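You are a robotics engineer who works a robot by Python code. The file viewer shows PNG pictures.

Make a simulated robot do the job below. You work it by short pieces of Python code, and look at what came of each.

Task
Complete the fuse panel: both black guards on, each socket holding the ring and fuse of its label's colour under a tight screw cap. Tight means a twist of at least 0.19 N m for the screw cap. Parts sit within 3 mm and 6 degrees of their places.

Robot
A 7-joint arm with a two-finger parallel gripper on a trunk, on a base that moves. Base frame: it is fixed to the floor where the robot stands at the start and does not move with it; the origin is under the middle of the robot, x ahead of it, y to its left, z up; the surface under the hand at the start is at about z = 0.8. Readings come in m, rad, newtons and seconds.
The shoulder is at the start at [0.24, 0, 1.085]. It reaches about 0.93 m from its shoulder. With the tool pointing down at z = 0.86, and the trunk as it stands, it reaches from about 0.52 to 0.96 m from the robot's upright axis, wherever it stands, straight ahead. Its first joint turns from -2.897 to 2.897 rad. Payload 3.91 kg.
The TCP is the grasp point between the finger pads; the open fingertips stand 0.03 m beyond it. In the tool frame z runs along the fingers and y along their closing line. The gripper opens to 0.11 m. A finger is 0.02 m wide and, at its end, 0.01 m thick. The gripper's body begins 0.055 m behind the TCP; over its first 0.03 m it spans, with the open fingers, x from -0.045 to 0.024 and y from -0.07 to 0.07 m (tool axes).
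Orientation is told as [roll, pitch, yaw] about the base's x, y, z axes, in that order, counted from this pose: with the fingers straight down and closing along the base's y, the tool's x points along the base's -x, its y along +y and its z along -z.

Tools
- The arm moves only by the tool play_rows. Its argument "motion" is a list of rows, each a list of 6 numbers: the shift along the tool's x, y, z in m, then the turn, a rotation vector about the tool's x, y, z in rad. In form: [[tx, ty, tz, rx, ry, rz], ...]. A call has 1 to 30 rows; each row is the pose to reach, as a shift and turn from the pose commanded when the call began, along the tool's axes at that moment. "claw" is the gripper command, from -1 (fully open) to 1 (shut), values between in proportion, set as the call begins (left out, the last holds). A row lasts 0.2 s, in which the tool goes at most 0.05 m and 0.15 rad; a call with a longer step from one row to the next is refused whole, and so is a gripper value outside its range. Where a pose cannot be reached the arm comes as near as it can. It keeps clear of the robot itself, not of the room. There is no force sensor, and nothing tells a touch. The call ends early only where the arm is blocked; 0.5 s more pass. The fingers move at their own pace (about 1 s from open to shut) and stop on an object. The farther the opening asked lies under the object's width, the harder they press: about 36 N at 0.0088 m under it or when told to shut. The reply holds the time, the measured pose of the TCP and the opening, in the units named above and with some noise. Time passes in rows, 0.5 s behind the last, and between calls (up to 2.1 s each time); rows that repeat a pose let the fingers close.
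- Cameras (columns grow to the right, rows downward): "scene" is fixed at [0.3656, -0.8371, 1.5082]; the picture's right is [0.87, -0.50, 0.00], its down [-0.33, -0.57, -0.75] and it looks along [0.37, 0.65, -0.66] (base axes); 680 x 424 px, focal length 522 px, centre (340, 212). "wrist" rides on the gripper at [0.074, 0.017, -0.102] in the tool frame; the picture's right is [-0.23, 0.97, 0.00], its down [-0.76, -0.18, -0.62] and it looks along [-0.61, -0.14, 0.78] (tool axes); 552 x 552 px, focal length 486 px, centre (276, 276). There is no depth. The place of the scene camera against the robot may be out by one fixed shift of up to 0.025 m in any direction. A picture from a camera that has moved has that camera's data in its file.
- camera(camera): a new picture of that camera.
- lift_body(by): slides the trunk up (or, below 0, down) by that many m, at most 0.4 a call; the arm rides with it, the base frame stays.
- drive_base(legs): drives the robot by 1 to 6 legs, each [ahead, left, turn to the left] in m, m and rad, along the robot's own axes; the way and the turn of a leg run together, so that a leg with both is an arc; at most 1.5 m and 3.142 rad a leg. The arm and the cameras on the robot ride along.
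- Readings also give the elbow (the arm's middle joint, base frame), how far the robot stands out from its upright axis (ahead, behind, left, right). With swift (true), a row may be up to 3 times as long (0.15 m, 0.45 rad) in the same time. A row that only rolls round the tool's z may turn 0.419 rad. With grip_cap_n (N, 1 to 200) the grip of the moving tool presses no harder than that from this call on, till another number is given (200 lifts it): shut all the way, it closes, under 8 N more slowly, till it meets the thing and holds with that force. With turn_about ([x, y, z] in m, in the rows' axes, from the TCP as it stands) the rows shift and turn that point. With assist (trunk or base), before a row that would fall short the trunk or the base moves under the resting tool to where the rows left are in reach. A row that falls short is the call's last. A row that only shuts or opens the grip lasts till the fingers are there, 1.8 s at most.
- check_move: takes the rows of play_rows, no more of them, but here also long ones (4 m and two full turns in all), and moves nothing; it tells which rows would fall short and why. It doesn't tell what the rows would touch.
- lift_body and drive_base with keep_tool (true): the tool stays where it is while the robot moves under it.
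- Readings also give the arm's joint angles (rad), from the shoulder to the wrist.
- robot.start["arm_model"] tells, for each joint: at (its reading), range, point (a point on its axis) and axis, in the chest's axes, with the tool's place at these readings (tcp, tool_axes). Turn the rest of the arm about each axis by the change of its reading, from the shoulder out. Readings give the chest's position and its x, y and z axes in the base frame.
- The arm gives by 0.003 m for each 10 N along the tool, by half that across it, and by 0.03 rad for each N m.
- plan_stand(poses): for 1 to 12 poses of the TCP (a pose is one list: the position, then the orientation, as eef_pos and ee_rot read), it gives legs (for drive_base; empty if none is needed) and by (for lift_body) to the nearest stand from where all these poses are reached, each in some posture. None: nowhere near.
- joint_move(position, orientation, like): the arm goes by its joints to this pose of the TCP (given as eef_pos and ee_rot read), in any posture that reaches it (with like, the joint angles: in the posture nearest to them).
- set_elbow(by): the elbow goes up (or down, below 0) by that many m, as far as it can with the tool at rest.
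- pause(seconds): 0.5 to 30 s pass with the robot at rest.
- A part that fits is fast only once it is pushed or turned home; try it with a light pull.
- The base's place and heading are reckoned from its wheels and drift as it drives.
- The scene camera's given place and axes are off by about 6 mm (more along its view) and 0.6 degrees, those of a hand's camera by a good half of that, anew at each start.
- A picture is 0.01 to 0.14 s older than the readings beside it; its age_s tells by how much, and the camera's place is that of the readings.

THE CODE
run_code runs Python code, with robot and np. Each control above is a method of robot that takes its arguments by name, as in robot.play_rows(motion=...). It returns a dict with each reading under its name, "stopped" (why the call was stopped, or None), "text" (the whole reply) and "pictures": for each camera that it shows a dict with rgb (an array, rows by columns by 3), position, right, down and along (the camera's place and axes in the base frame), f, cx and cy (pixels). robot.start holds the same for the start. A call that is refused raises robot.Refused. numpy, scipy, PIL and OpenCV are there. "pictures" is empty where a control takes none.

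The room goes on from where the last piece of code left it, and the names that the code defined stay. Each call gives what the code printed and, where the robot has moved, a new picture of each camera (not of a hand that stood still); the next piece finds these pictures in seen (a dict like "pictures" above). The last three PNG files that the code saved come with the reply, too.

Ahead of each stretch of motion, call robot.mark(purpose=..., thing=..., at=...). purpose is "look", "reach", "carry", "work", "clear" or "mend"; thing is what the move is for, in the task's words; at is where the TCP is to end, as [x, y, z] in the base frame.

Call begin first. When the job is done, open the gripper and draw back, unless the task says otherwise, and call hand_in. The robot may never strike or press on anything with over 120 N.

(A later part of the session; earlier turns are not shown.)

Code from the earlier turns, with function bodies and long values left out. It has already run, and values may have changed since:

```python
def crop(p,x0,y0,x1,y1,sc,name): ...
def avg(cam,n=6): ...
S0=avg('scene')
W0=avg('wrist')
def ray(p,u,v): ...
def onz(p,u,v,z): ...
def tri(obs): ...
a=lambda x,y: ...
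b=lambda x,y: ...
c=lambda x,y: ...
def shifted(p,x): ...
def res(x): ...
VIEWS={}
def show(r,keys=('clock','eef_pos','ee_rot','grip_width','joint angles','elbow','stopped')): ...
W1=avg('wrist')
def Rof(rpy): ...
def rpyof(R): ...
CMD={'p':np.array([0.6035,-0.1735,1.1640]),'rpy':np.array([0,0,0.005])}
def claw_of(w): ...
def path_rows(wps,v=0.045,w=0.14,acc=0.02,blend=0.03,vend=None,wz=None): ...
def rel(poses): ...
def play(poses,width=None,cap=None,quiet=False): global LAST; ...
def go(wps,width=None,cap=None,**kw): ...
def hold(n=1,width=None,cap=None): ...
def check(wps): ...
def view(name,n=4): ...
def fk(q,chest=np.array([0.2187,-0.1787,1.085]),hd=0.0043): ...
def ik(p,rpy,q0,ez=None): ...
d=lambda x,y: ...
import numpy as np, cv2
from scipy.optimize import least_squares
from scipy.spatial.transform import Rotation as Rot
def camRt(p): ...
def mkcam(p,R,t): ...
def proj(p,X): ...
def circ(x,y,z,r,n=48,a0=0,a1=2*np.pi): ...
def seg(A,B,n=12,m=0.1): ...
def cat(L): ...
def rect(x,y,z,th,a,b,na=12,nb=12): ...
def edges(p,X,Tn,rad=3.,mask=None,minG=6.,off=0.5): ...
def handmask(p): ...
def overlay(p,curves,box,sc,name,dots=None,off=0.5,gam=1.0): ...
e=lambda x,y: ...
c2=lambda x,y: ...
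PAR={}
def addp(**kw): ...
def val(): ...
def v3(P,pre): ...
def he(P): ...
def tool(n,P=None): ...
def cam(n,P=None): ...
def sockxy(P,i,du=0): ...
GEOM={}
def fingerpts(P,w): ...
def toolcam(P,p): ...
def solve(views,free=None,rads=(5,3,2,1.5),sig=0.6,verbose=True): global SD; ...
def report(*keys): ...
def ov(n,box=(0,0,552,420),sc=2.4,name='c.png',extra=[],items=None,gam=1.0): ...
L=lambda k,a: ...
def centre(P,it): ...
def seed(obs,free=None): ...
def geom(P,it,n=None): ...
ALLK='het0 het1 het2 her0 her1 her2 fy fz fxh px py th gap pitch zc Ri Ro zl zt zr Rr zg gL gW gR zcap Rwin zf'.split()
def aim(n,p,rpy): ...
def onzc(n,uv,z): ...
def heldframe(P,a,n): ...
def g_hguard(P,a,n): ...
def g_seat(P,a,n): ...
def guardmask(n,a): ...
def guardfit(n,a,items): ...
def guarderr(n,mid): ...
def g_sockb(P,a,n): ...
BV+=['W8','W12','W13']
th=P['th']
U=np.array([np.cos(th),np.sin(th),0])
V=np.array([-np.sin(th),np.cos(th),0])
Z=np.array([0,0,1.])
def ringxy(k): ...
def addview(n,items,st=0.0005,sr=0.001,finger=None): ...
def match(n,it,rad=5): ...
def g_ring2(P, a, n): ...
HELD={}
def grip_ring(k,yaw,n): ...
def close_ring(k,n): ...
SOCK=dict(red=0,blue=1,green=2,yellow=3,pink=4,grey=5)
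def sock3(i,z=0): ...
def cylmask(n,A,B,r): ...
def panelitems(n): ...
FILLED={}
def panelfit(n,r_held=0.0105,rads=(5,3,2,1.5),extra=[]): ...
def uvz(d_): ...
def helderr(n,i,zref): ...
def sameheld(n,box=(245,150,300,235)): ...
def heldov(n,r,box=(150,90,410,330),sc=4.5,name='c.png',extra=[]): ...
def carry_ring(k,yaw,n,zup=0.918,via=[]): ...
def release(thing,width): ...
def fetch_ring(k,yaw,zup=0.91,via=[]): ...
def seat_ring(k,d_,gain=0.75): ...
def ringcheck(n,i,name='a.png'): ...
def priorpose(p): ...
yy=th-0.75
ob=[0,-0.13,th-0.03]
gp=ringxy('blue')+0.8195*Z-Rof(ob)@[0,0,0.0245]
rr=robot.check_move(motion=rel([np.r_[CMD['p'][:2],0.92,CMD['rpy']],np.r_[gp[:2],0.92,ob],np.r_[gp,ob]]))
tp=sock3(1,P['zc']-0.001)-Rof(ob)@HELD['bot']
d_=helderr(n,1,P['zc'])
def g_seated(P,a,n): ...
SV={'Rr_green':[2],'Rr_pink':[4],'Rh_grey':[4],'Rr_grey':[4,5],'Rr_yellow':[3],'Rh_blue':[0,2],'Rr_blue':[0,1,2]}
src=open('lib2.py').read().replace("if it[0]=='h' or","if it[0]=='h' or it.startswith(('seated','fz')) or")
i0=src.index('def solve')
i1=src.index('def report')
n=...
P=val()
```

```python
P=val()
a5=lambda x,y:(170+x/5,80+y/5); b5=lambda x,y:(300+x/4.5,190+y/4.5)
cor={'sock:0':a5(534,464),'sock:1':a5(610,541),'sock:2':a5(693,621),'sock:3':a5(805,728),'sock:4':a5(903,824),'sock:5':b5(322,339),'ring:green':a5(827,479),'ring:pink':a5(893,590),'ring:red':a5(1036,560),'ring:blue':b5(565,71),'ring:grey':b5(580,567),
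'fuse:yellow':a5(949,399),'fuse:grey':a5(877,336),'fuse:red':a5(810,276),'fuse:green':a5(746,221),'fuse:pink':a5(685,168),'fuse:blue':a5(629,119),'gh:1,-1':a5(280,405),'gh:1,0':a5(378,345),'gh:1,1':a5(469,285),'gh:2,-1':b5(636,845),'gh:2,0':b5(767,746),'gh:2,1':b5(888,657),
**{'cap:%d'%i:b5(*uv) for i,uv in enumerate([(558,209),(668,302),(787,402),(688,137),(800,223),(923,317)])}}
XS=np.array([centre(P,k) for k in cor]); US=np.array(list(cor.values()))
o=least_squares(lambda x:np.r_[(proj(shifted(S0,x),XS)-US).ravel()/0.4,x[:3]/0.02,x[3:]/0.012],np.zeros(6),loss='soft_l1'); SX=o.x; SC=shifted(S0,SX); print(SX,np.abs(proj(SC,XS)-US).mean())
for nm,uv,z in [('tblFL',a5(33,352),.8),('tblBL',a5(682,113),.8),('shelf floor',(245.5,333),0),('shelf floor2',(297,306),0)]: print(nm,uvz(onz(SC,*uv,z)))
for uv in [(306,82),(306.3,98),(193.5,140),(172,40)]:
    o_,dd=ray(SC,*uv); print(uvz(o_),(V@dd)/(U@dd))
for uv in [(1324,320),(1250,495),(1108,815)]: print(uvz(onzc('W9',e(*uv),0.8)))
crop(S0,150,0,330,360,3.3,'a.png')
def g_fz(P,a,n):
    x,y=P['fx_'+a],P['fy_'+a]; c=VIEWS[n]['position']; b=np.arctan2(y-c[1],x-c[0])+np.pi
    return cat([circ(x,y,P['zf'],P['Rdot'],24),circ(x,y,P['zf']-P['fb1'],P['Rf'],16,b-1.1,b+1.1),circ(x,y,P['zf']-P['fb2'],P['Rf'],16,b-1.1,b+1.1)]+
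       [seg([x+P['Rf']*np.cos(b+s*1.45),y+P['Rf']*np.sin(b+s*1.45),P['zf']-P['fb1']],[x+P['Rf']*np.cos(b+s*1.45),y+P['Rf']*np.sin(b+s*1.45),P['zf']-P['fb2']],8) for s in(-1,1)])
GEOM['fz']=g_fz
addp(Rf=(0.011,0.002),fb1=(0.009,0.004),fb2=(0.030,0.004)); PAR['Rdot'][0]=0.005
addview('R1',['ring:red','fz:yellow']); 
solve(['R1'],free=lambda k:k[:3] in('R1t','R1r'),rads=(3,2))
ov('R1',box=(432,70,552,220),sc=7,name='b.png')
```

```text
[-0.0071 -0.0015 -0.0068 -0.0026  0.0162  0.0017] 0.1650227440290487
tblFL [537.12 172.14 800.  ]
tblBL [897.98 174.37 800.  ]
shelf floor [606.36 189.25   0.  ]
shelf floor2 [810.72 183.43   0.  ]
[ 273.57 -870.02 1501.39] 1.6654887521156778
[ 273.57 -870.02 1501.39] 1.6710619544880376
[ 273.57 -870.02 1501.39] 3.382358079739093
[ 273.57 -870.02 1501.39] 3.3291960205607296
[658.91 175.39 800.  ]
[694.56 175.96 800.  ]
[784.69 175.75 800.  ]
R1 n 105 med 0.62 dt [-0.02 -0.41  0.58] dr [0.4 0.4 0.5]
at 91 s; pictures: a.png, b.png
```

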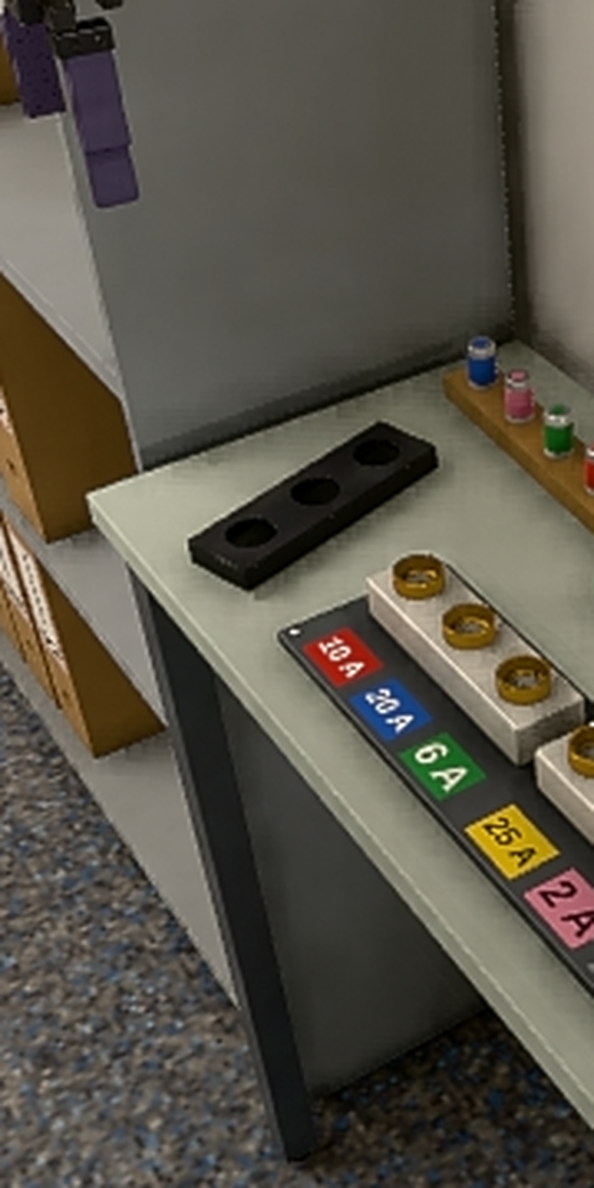

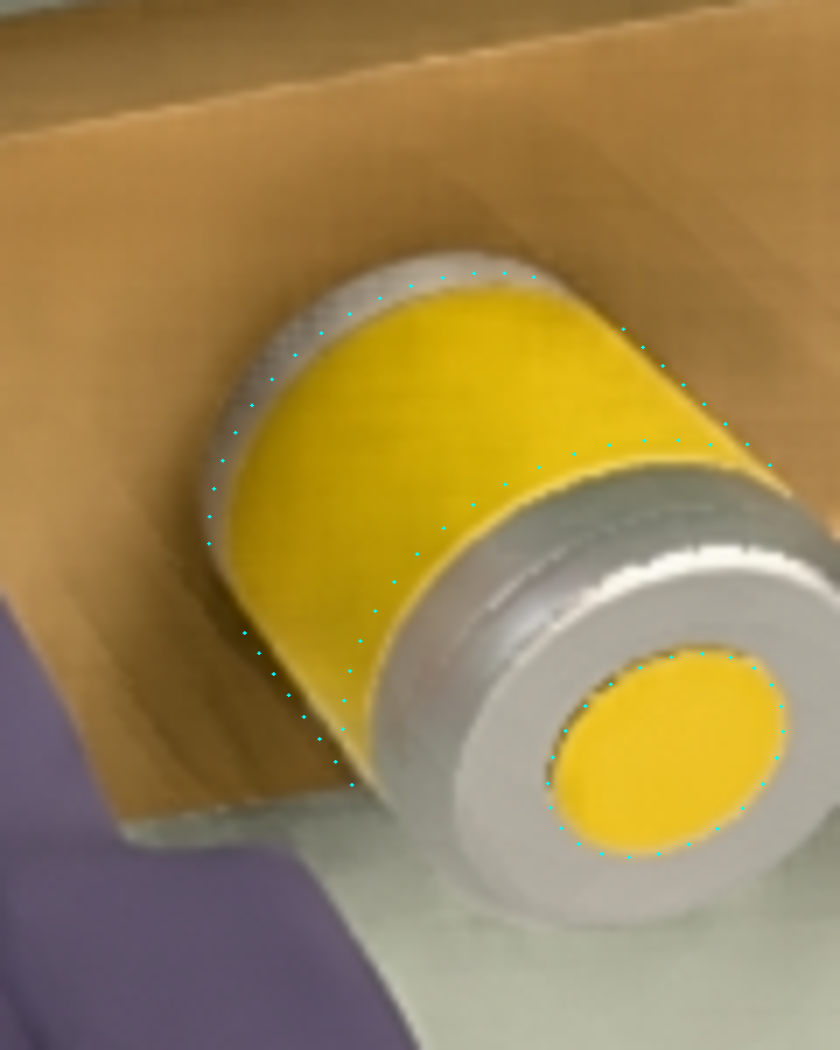

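```python
PAR['Rf'][0]=0.0105; PAR['fb1'][0]=0.008; PAR['fb2'][0]=0.0293
VIEWS['Rg_red']['items']=['fz:yellow']
W1['items']=[i for i in W1['items'] if not i.startswith('fuse')]+['fz:yellow']
W0['items']=[i.replace('fuse','fz') for i in W0['items']]
for n in BV[1:]:
    t,R=tool(n); VIEWS[n]['prior']=priorpose(VIEWS[n]); t0,R0_=VIEWS[n]['prior']
    dr=Rot.from_matrix(R@R0_.T).as_rotvec()
    for i in range(3): PAR[n+'t%d'%i]=[(t-t0)[i],0,0.0005]; PAR[n+'r%d'%i]=[dr[i],0,0.001]
addview('Rg_reda',['ring:red','fz:yellow'])
BV2=BV+['R1','Rg_reda','Rg_greena','Rg_pinka','Rg_greya','Rg_yellowa','Rg_bluea']+list(SV)+['Rh_red','Rh_green','Rh_pink','Rh_yellow']
solve(BV2,rads=(3,2,1.3),verbose=False); report(*ALLK,'Rf','fb1','fb2','Rdot','zs','zfl')
P=val(); th=P['th']; U=np.array([np.cos(th),np.sin(th),0]); V=np.array([-np.sin(th),np.cos(th),0])
def fusexy(k): P=val(); return np.array([P['fx_'+k],P['fy_'+k],0])
for k in SOCK: print(k,uvz(fusexy(k)),SD['fx_'+k].round(4),uvz(np.r_[P['sx%d'%SOCK[k]],P['sy%d'%SOCK[k]],0]-sock3(SOCK[k])))
ov('R1',box=(432,70,552,220),sc=7,name='b.png')
```

```text
het0=-0.92±0.15  het1=-0.03±0.10  het2=4.29±0.52  her0=-0.58±0.41  her1=-1.87±0.46  her2=-3.76±0.59  fy=0.67±0.12  fz=29.80±0.47  fxh=9.80±0.08  px=674.65±0.13  py=-192.09±0.11  th=99.20±0.56  gap=74.00±0.05  pitch=59.99±0.04  zc=851.29±0.53  Ri=13.91±0.01  Ro=15.98±0.02  zl=809.53±0.53  zt=800.06±0.54  zr=819.63±0.53  Rr=10.45±0.02  zg=818.21±0.54  gL=183.23±0.18  gW=55.62±0.06  gR=16.65±0.02  zcap=862.83±0.59  Rwin=5.52±0.04  zf=852.02±0.59  Rf=10.43±0.04  fb1=7.24±0.11  fb2=28.53±0.13  Rdot=4.78±0.04  zs=859.87±0.54  zfl=839.59±0.57
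red [820.   -55.49   0.  ] 0.0003 [ 0.26 -0.31  0.  ]
blue [827.2  109.31   0.  ] 0.0004 [0.47 0.08 0.  ]
green [822.45  -0.7    0.  ] 0.0004 [ 0.53 -0.01  0.  ]
yellow [ 815.52 -165.64    0.  ] 0.0003 [-0.11 -0.49  0.  ]
pink [825.28  54.22   0.  ] 0.0004 [0.35 0.04 0.  ]
grey [ 817.12 -110.47    0.  ] 0.0003 [ 0.08 -0.13  0.  ]
at 91 s; pictures: b.png
```

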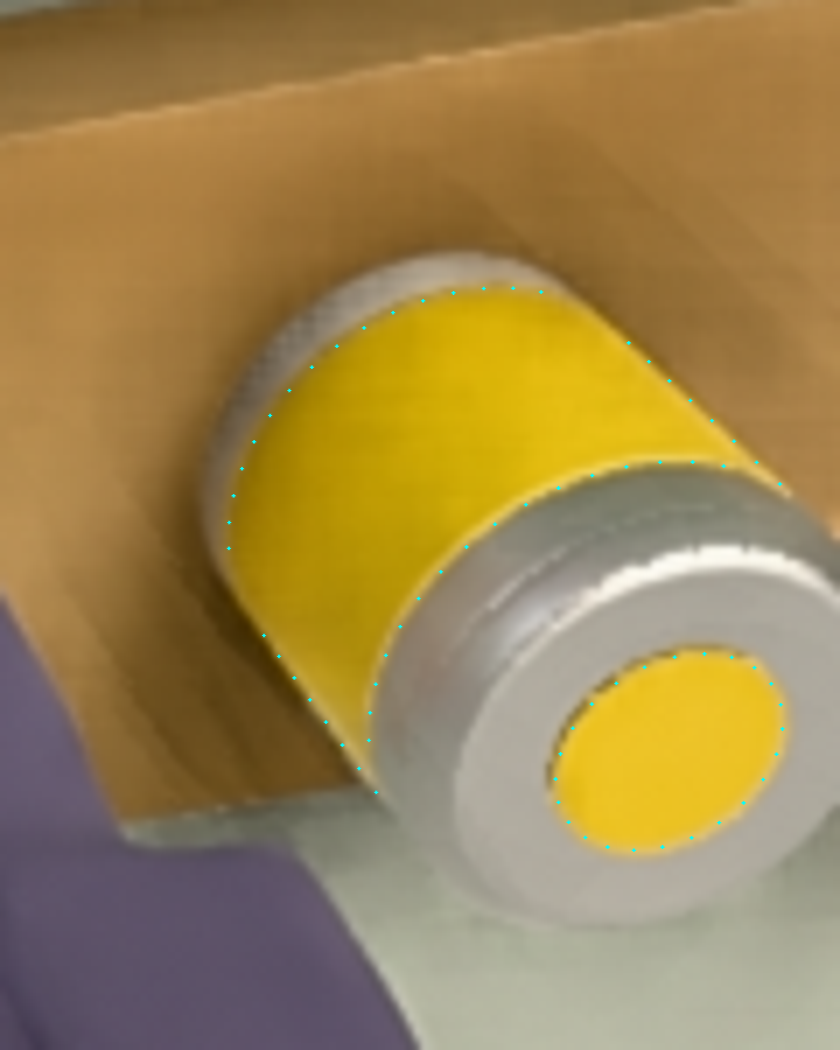

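```python
def g_hfuse(P,a,n):
    t,R=tool(n,P); top=v3(P,'F'+a+'t'); Rg=Rot.from_rotvec([P['F'+a+'r0'],P['F'+a+'r1'],0]).as_matrix()
    b=np.arctan2(0.017,0.074)
    X,Tn=cat([circ(0,0,0,P['Rdot'],28),circ(0,0,P['fb1'],P['Rf'],18,b-1.15,b+0.95),circ(0,0,P['fb2'],P['Rf'],18,b-1.2,b+1.1)])
    return (X@Rg.T+top)@R.T+t,Tn@Rg.T@R.T
GEOM['hfuse']=g_hfuse
FL=0.050
def heldfuse(n,k,init=None,verbose=True):
    if init is not None:
        top,ax=init
        addp(**{'F%st0'%k:(top[0],.002),'F%st1'%k:(top[1],.001),'F%st2'%k:(top[2],.0003),'F%sr0'%k:(-ax[1],.02),'F%sr1'%k:(ax[0],.03)})
    old=VIEWS[n]['items']; VIEWS[n]['items']=['hfuse:'+k]
    solve([n],free=lambda q:q.startswith('F'+k),rads=(4,2.5,1.5),verbose=verbose); VIEWS[n]['items']=old+['hfuse:'+k]
    P=val(); top=v3(P,'F'+k+'t'); ax=Rot.from_rotvec([P['F'+k+'r0'],P['F'+k+'r1'],0]).as_matrix()[:,2]
    HELD.update(top=top,bot=top+ax*FL,ax=ax,view=n); print('held top',(top*1e3).round(2),'axis mrad',(ax[:2]*1e3).round(1),'tip',(HELD['bot']*1e3).round(2))
def fetch_fuse(k,yaw,zup=0.93):
    gp=fusexy(k)+0.8605*Z-0.0004*U
    robot.mark(purpose='reach',thing=k+' fuse',at=gp.tolist())
    go([(np.r_[CMD['p'][:2],zup],CMD['rpy']),(np.r_[gp[:2],0.925],[0,0,yaw]),(gp,[0,0,yaw])],v=0.045,w=0.148,acc=0.013,blend=[0.018,0.028],vend=0.003)
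    n='Fa_'+k; view(n); addview(n,['fz:'+k]); m=match(n,'fz:'+k); print('before closing',m,LAST['stands out'])
    if m[0]<40 or m[1]>3.2: ov(n); raise RuntimeError('fuse not where expected')
    hold(1,width=0.0,cap=22)
    n='Fg_'+k; view(n); addview(n,[]); t,R=tool(n); top=R.T@(fusexy(k)+val()['zf']*Z-t); top[1]=0
    heldfuse(n,k,(top,R.T@-Z))
fetch_fuse('yellow',th); ov('Fg_yellow',box=(170,120,390,330),sc=5)
```

```text
t 93.6 n 10 cmd [ 0.8275 -0.0841  0.8605] err mm [ 1.6 -0.6 -0.5] mrad [-2.  1.  5.] w 0.0397 q [0.682, 1.653, -1.693, 1.737, -1.51, 1.44, -2.194] stop None
before closing (72, 1.49) [0.8, 0.34, 0.34, 0.34]
t 95.0 n 1 cmd [ 0.8275 -0.0841  0.8605] err mm [ 1.6 -0.3 -0.4] mrad [0. 0. 5.] w 0.0198 q [0.682, 1.653, -1.691, 1.737, -1.51, 1.438, -2.192] stop None
Fg_yellow n 62 med 0.25 dt [0. 0. 0.] dr [0. 0. 0.]
held top [ 0.73 -0.05  8.04] axis mrad [9.3 4.1] tip [ 1.19  0.16 58.04]
at 95 s; pictures: scene, wrist, c.png
```

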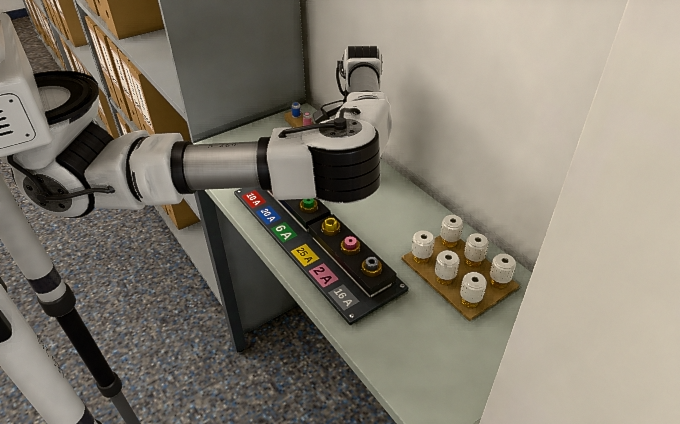

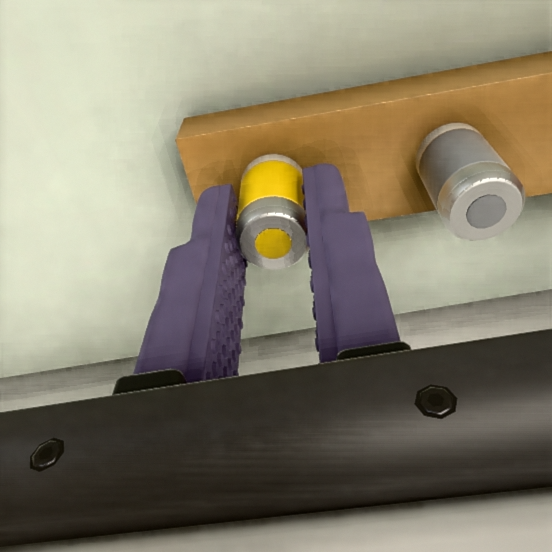

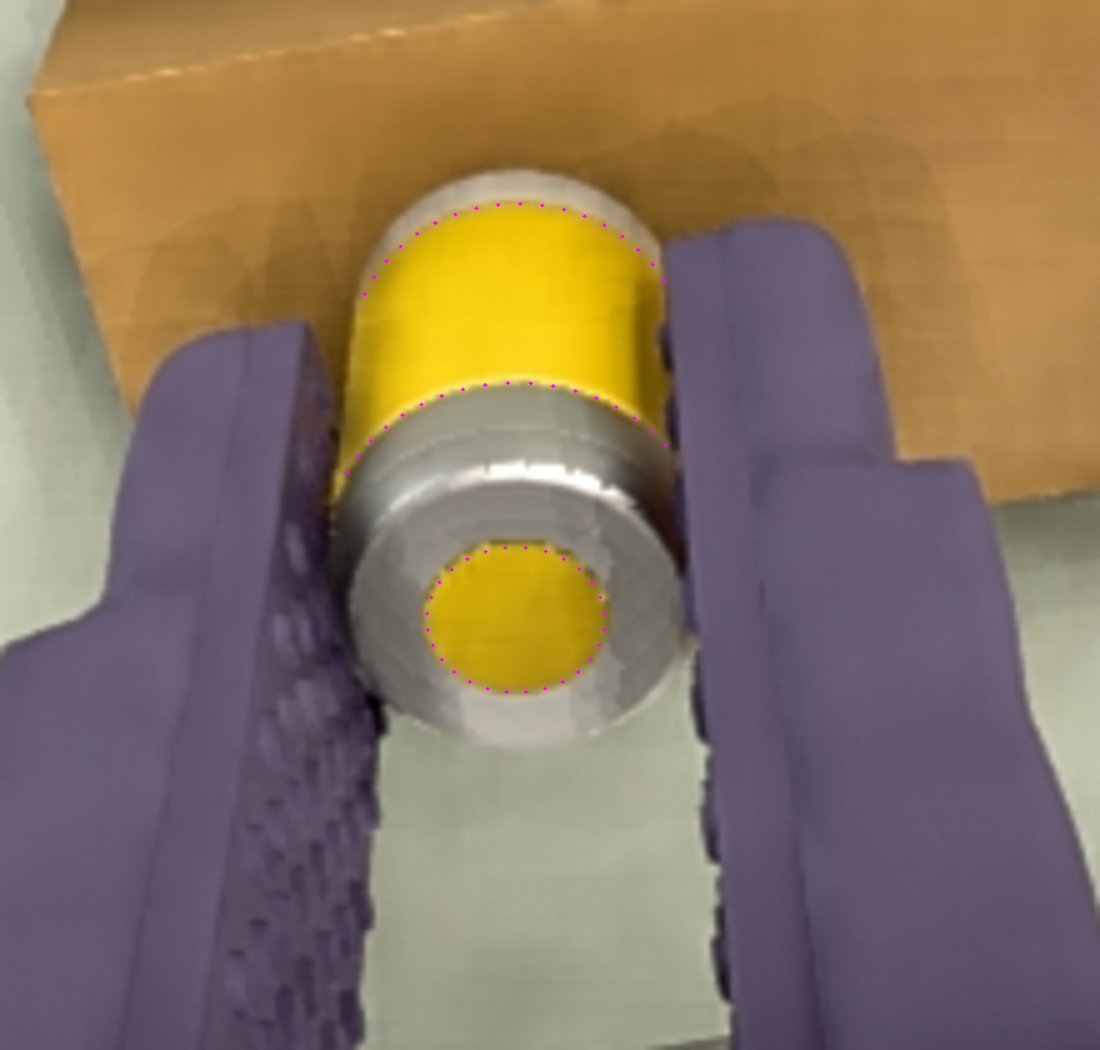

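```python
VIEWS['Fa_yellow']['items']=['fz:yellow','fz:grey']; BV2+=['Fa_yellow']
solve(['W0','W1','R1','Rg_reda','Fa_yellow'],free=lambda k:k in('zf','Rf','fb1','fb2','Rdot') or k[:3] in('fx_','fy_') or k.startswith('Fa_'),rads=(3,2,1.3)); report('zf','Rf','fb1','fb2','Rdot')
t,R=tool('Fg_yellow'); VIEWS['Fg_yellow']['items']=[]; top=R.T@(fusexy('yellow')+val()['zf']*Z-t); print(top); top[1]=0
heldfuse('Fg_yellow','yellow',(top,R.T@-Z))
def ringtop(i): P=val(); return np.array([P['sx%d'%i],P['sy%d'%i],P['zs']])
def fuseerr(n,i):
    t,R=tool(n); d_=t+R@HELD['bot']-ringtop(i); print('tip - ring top (u,v,z) mm',uvz(d_),' tool-cmd',uvz(t-VIEWS[n]['cmd'][0]),'axis',uvz(R@HELD['ax'])[:2]); return d_
def carry_fuse(k,yaw,zup=0.965,gap=0.005):
    i=SOCK[k]; tp=ringtop(i)+gap*Z-Rof([0,0,yaw])@HELD['bot']
    robot.mark(purpose='carry',thing=k+' fuse',at=tp.tolist())
    p0=CMD['p'].copy(); o0=CMD['rpy'].copy()
    rows=path_rows([(np.r_[p0[:2],0.90],o0),(np.r_[p0[:2],zup],o0),(np.r_[tp[:2],zup],[0,0,yaw]),(tp,[0,0,yaw])],v=0.045,w=0.148,acc=0.011,blend=[0.001,0.04,0.022],vend=0.003)
    play(rows)
    n='Fh_'+k; view(n); panelfit(n); heldfuse(n,k); return fuseerr(n,i)
d_=carry_fuse('yellow',th,zup=0.945,gap=0.007); heldov('Fh_yellow',0.007,box=(170,100,390,320),sc=5,name='a.png',extra=[circ(*ringtop(3),0.0105,40)[0]]); ov('Fh_yellow')
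S2=avg('scene',4); crop(S2,280,170,400,290,8,'b.png')
```

```text
W0 n 1028 med 0.18 dt [-1.64  5.03  0.59] dr [ 0.4 -0.5  4.3]
W1 n 920 med 0.15 dt [-0.24  0.38  0.07] dr [1.5 0.8 0.9]
R1 n 118 med 0.13 dt [0.21 0.03 0.15] dr [0.1 0.  0.2]
Rg_reda n 71 med 0.16 dt [0.18 0.06 1.  ] dr [ 0.8  0.4 -1.1]
Fa_yellow n 144 med 0.24 dt [ 0.39 -0.24  0.01] dr [-0.4 -0.2  0.4]
zf=851.70±0.13  Rf=10.48±0.02  fb1=7.06±0.08  fb2=28.53±0.09  Rdot=4.86±0.02
[0.0008 0.0002 0.0085]
Fg_yellow n 62 med 0.18 dt [0. 0. 0.] dr [0. 0. 0.]
held top [ 0.57 -0.05  8.36] axis mrad [8.3 2. ] tip [ 0.98  0.05 58.36]
t 97.6 n 11 cmd [ 0.6792 -0.2294  0.9252] err mm [-0.1  1.8 -1.1] mrad [-2. -0.  5.] w 0.0198 q [1.292, 1.735, -1.515, 2.272, -1.408, 1.508, -2.257] stop None
Fh_yellow n 126 med 0.09 dt [ 0.4  -0.3   0.31] dr [-0.8 -0.6  1.5]
Fh_yellow n 61 med 0.21 dt [ 0.4  -0.3   0.31] dr [-0.8 -0.6  1.5]
held top [ 0.6  -0.01  8.3 ] axis mrad [10.   1.6] tip [ 1.1   0.07 58.3 ]
tip - ring top (u,v,z) mm [0.45 0.2  6.1 ]  tool-cmd [ 0.62  0.22 -0.96] axis [-11.04   0.94]
at 98 s; pictures: scene, wrist, a.png, c.png, b.png
```

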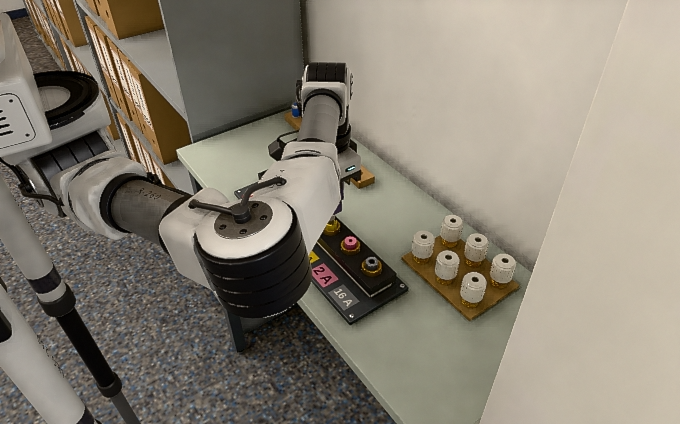

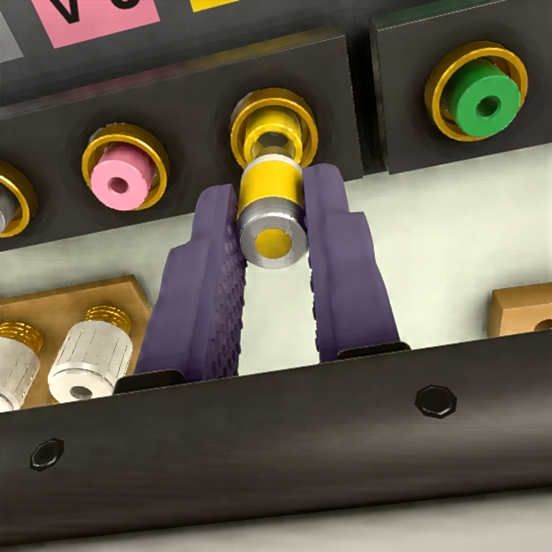

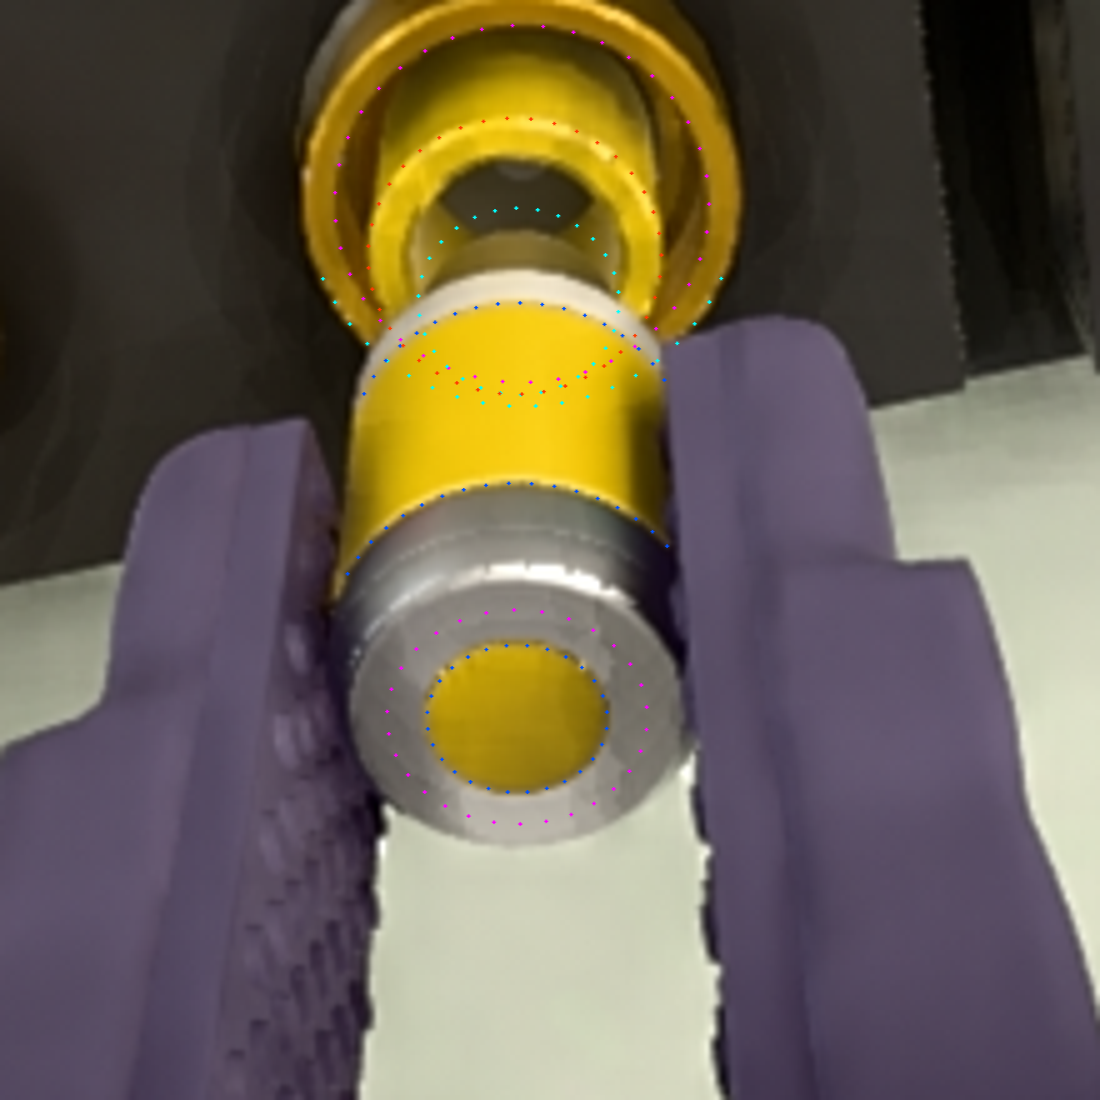

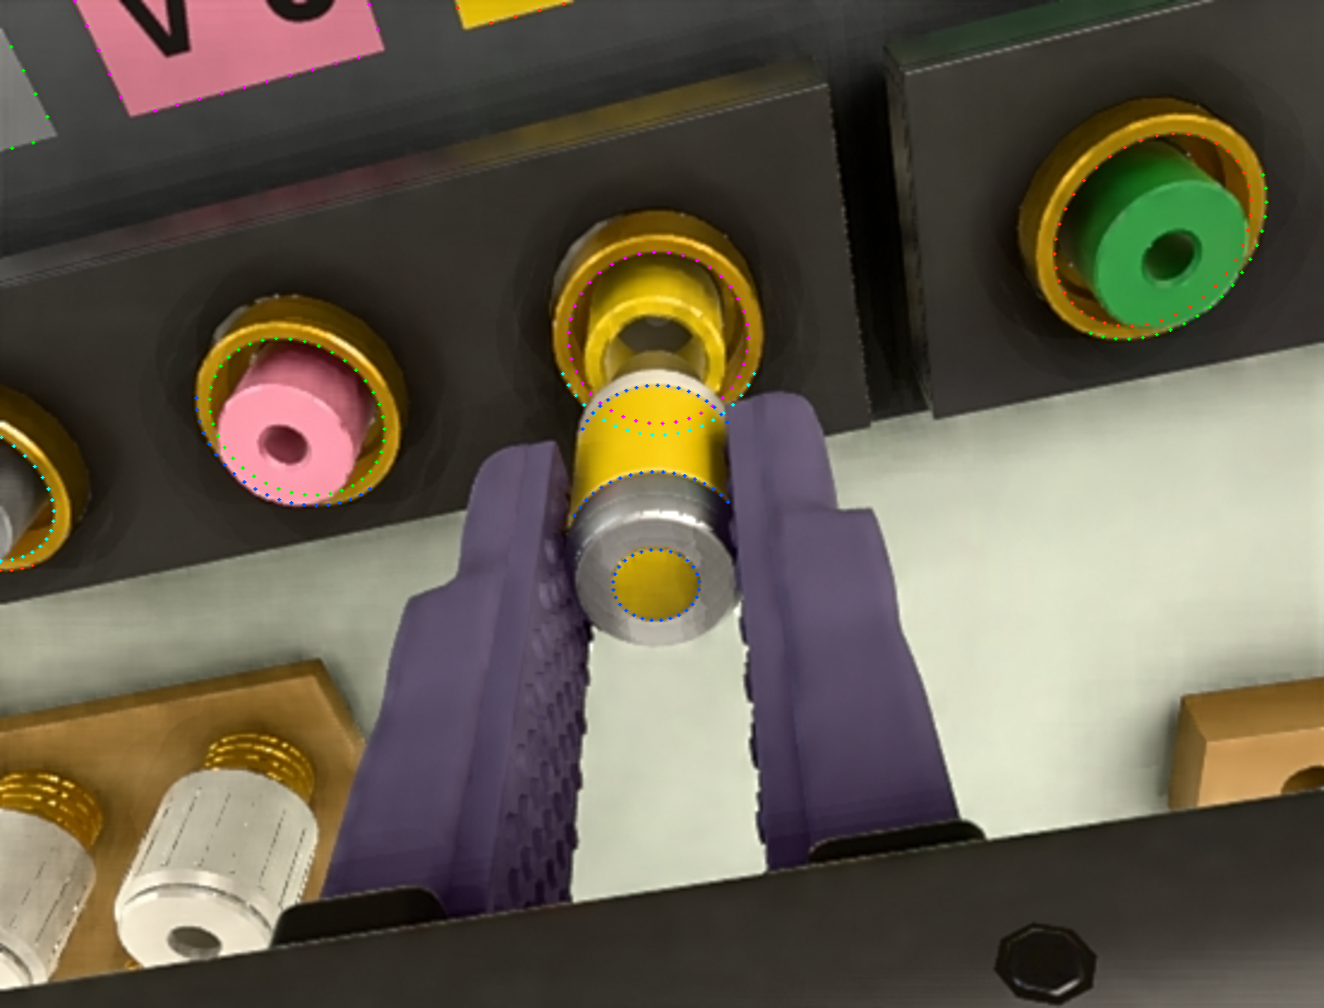

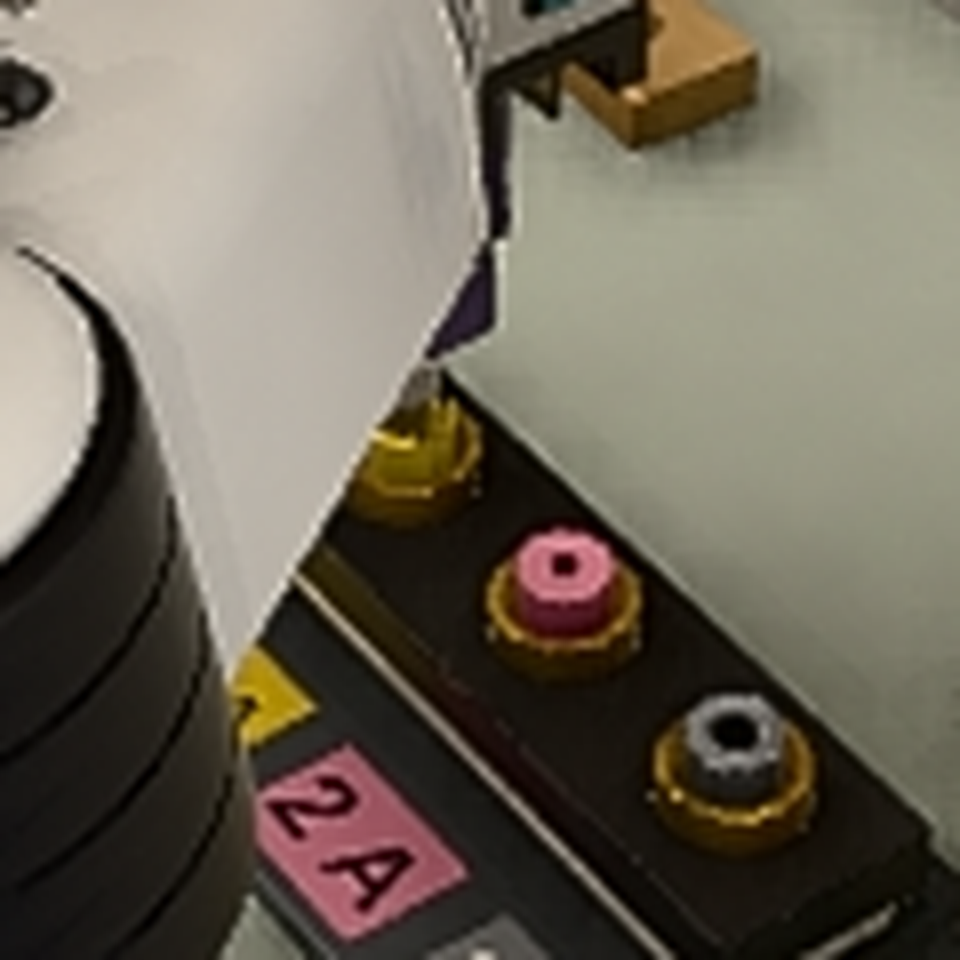

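```python
def fkz(r): return priorpose_z(r)
def priorpose_z(r):
    pf=fk(r['joint angles'],chest=np.array([0.2187,-0.1786,r['chest position'][2]]))[0]; return 0.5*(pf[2]+r['eef_pos'][2])-0.0004
p0=CMD['p']-0.0005*U-0.00015*V; o_=CMD['rpy'].copy()
robot.mark(purpose='carry',thing='yellow fuse',at=[p0[0],p0[1],0.899])
r=play([np.r_[p0[:2],z,o_] for z in(0.923,0.920,0.917,0.914,0.912)])
n='Fi_yellow'; view(n); panelfit(n); heldfuse(n,'yellow'); d_=fuseerr(n,3)
if d_[2]<-0.0045:
    r=play([np.r_[p0[:2],z,o_] for z in(0.908,0.904,0.900,0.897)])
    n='Fs_yellow'; view(n); panelfit(n); heldfuse(n,'yellow'); d_=fuseerr(n,3); t,R=tool(n); print('top z',(t+R@HELD['top'])[2])
heldov(n,0.007,box=(170,100,390,320),sc=5,name='a.png',extra=[circ(*ringtop(3),0.0105,40)[0]])
```

```text
t 98.8 n 5 cmd [ 0.6788 -0.2296  0.912 ] err mm [-0.3  0.5 -0.5] mrad [-2. -0.  5.] w 0.0198 q [1.293, 1.721, -1.546, 2.278, -1.442, 1.494, -2.255] stop None
Fi_yellow n 116 med 0.09 dt [ 0.06 -0.01 -0.11] dr [0.2 0.1 0.5]
Fi_yellow n 61 med 0.21 dt [ 0.06 -0.01 -0.11] dr [0.2 0.1 0.5]
held top [ 0.59 -0.01  8.31] axis mrad [9.  3.8] tip [ 1.04  0.18 58.31]
tip - ring top (u,v,z) mm [-0.35 -0.78 -7.04]  tool-cmd [ 0.21 -0.62 -0.86] axis [-8.95  1.38]
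t 99.8 n 4 cmd [ 0.6788 -0.2296  0.897 ] err mm [-0.4 -0.2  6. ] mrad [-1. -3.  2.] w 0.0198 q [1.29, 1.71, -1.569, 2.283, -1.466, 1.48, -2.25] stop None
Fs_yellow n 89 med 0.06 dt [-0.54 -0.33 -0.  ] dr [-0.2  0.3 -0.1]
Fs_yellow n 61 med 0.2 dt [-0.54 -0.33 -0.  ] dr [-0.2  0.3 -0.1]
held top [ 0.59 -0.01  8.3 ] axis mrad [10.3  0.9] tip [ 1.11  0.04 58.3 ]
tip - ring top (u,v,z) mm [ -1.18  -0.11 -15.42]  tool-cmd [-0.68  0.08  5.75] axis [-8.14  0.4 ]
top z 0.8944468287434059
at 100 s; pictures: scene, wrist, a.png
```

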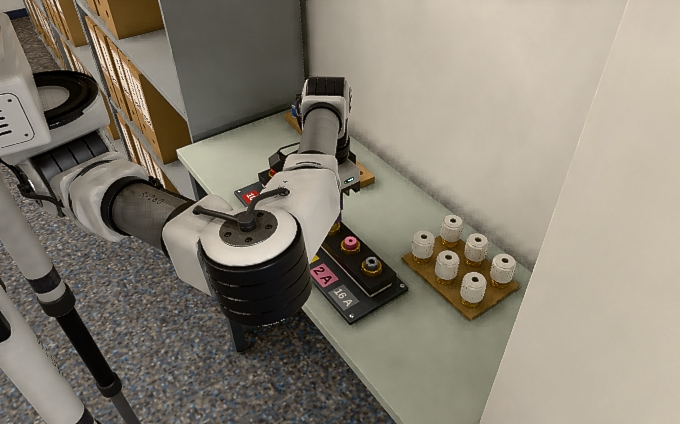

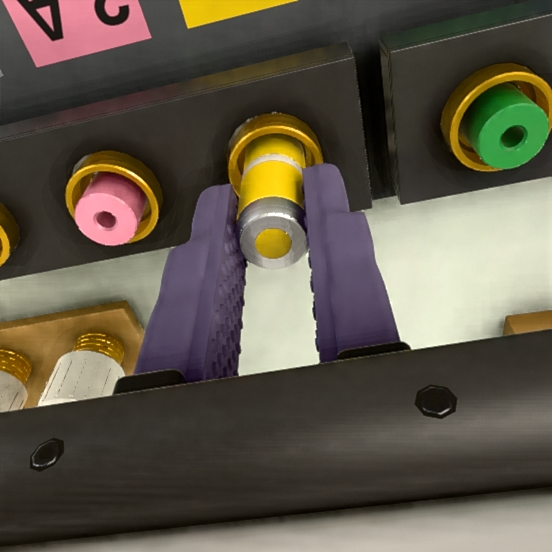

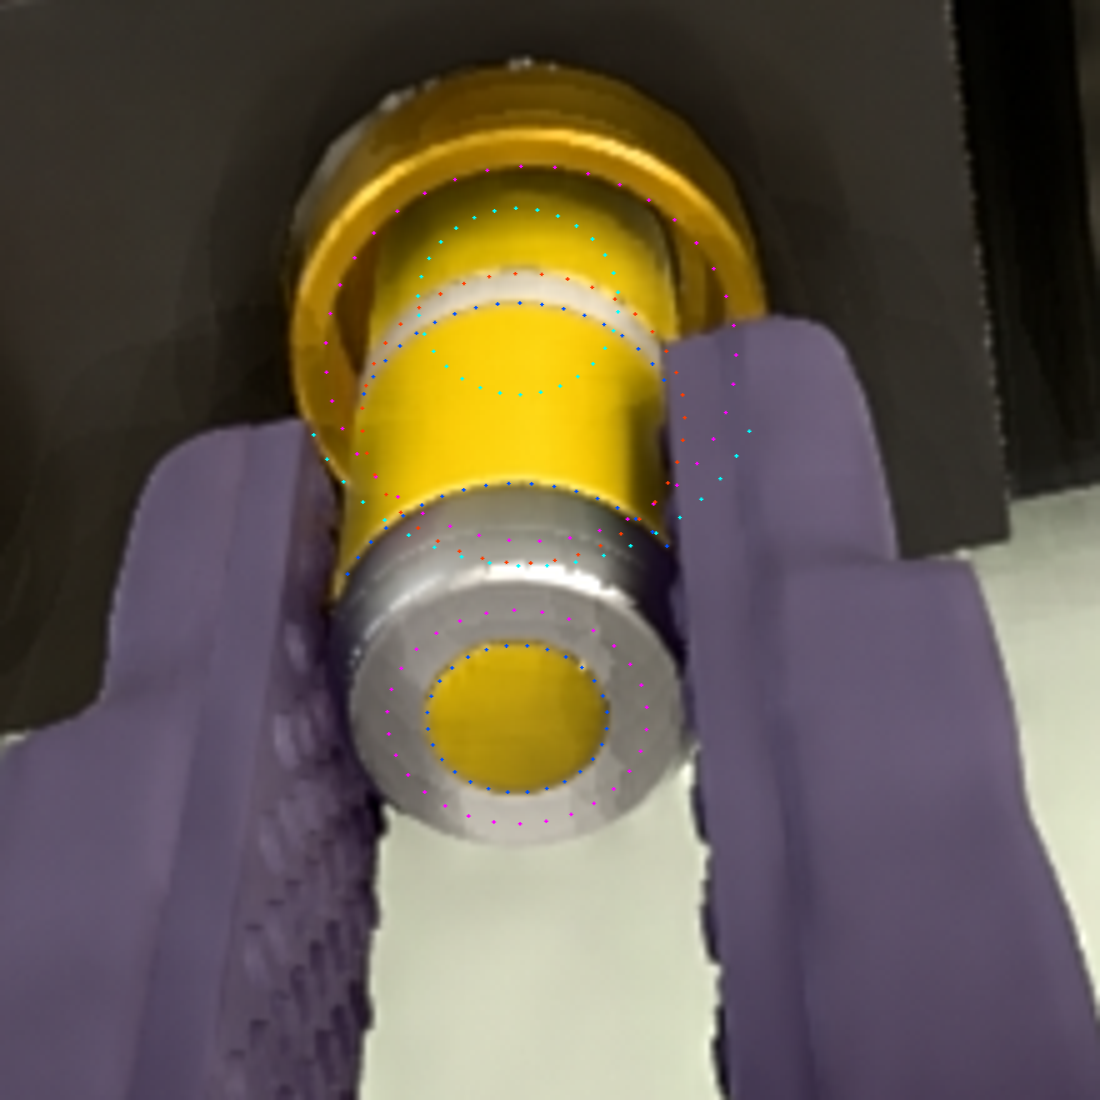

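```python
def release_fuse(k):
    i=SOCK[k]; release(k+' fuse',0.039); FILLED[i]=(0.8945,0.0105)
    n='Fr_'+k; view(n); panelfit(n,r_held=0); P=val()
    addp(**{'fx_in'+k:(P['sx%d'%i],.002),'fy_in'+k:(P['sy%d'%i],.002),'zin'+k:(0.8944,0.0004)})
    old=VIEWS[n]['items']; VIEWS[n]['items']=['fzin:'+k]; solve([n],free=lambda q:q.endswith('in'+k),rads=(5,3,1.5),verbose=False); VIEWS[n]['items']=old+['fzin:'+k]
    P=val(); print('placed fuse top - socket',uvz(np.array([P['fx_in'+k],P['fy_in'+k],P['zin'+k]])-sock3(i)))
    ov(n,box=(150,90,410,330),sc=3.5,name='a.png')
def g_fzin(P,a,n):
    x,y,z=P['fx_in'+a],P['fy_in'+a],P['zin'+a]; c=VIEWS[n]['position']; b=np.arctan2(y-c[1],x-c[0])+np.pi
    return cat([circ(x,y,z,P['Rdot'],24),circ(x,y,z-P['fb1'],P['Rf'],16,b-1.1,b+1.1),circ(x,y,z-P['fb2'],P['Rf'],16,b-1.1,b+1.1)])
GEOM['fzin']=g_fzin
release_fuse('yellow')
fetch_fuse('grey',th,zup=0.945)
d_=carry_fuse('grey',th,zup=0.965,gap=0.003); heldov('Fh_grey',0.005,box=(0,0,552,420),sc=2.4,extra=[circ(*ringtop(5),0.0105,40)[0]])
```

```text
t 100.7 n 1 cmd [ 0.6788 -0.2296  0.897 ] err mm [-1.4  0.2 -1.4] mrad [-0. -5.  2.] w 0.0387 q [1.29, 1.705, -1.583, 2.286, -1.48, 1.473, -2.246] stop None
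Fr_yellow n 112 med 0.09 dt [-0.14  0.12  0.79] dr [-0.5 -0.   1.1]
placed fuse top - socket [ -0.89  -0.56 894.69]
t 103.4 n 12 cmd [ 0.8243 -0.0292  0.8605] err mm [0.5 0.4 0.6] mrad [-0. -5.  2.] w 0.0387 q [0.56, 1.66, -1.7, 1.705, -1.503, 1.433, -2.103] stop None
before closing (72, 0.66) [0.794, 0.34, 0.34, 0.34]
t 104.6 n 1 cmd [ 0.8243 -0.0292  0.8605] err mm [0.6 0.4 0.4] mrad [-0. -5.  2.] w 0.0198 q [0.56, 1.66, -1.7, 1.705, -1.503, 1.431, -2.105] stop None
Fg_grey n 58 med 0.31 dt [0. 0. 0.] dr [0. 0. 0.]
held top [0.11 0.06 8.01] axis mrad [-3.5  0.9] tip [-0.06  0.1  58.01]
t 108.0 n 15 cmd [ 0.6902 -0.3485  0.9209] err mm [0.7 0.4 0. ] mrad [-0. -5.  2.] w 0.0198 q [1.506, 1.676, -1.517, 2.131, -1.456, 1.559, -2.611] stop None
Fh_grey n 65 med 0.08 dt [ 0.02 -0.09 -0.12] dr [ 0.1 -0.1 -0. ]
Fh_grey n 56 med 0.34 dt [ 0.02 -0.09 -0.12] dr [ 0.1 -0.1 -0. ]
held top [-0.08  0.02  8.11] axis mrad [2.4 2.5] tip [ 0.05  0.14 58.11]
tip - ring top (u,v,z) mm [ 0.21 -0.38  2.19]  tool-cmd [ 0.17 -0.31 -0.71] axis [0.23 0.59]
at 108 s; pictures: scene, wrist, a.png, c.png
```

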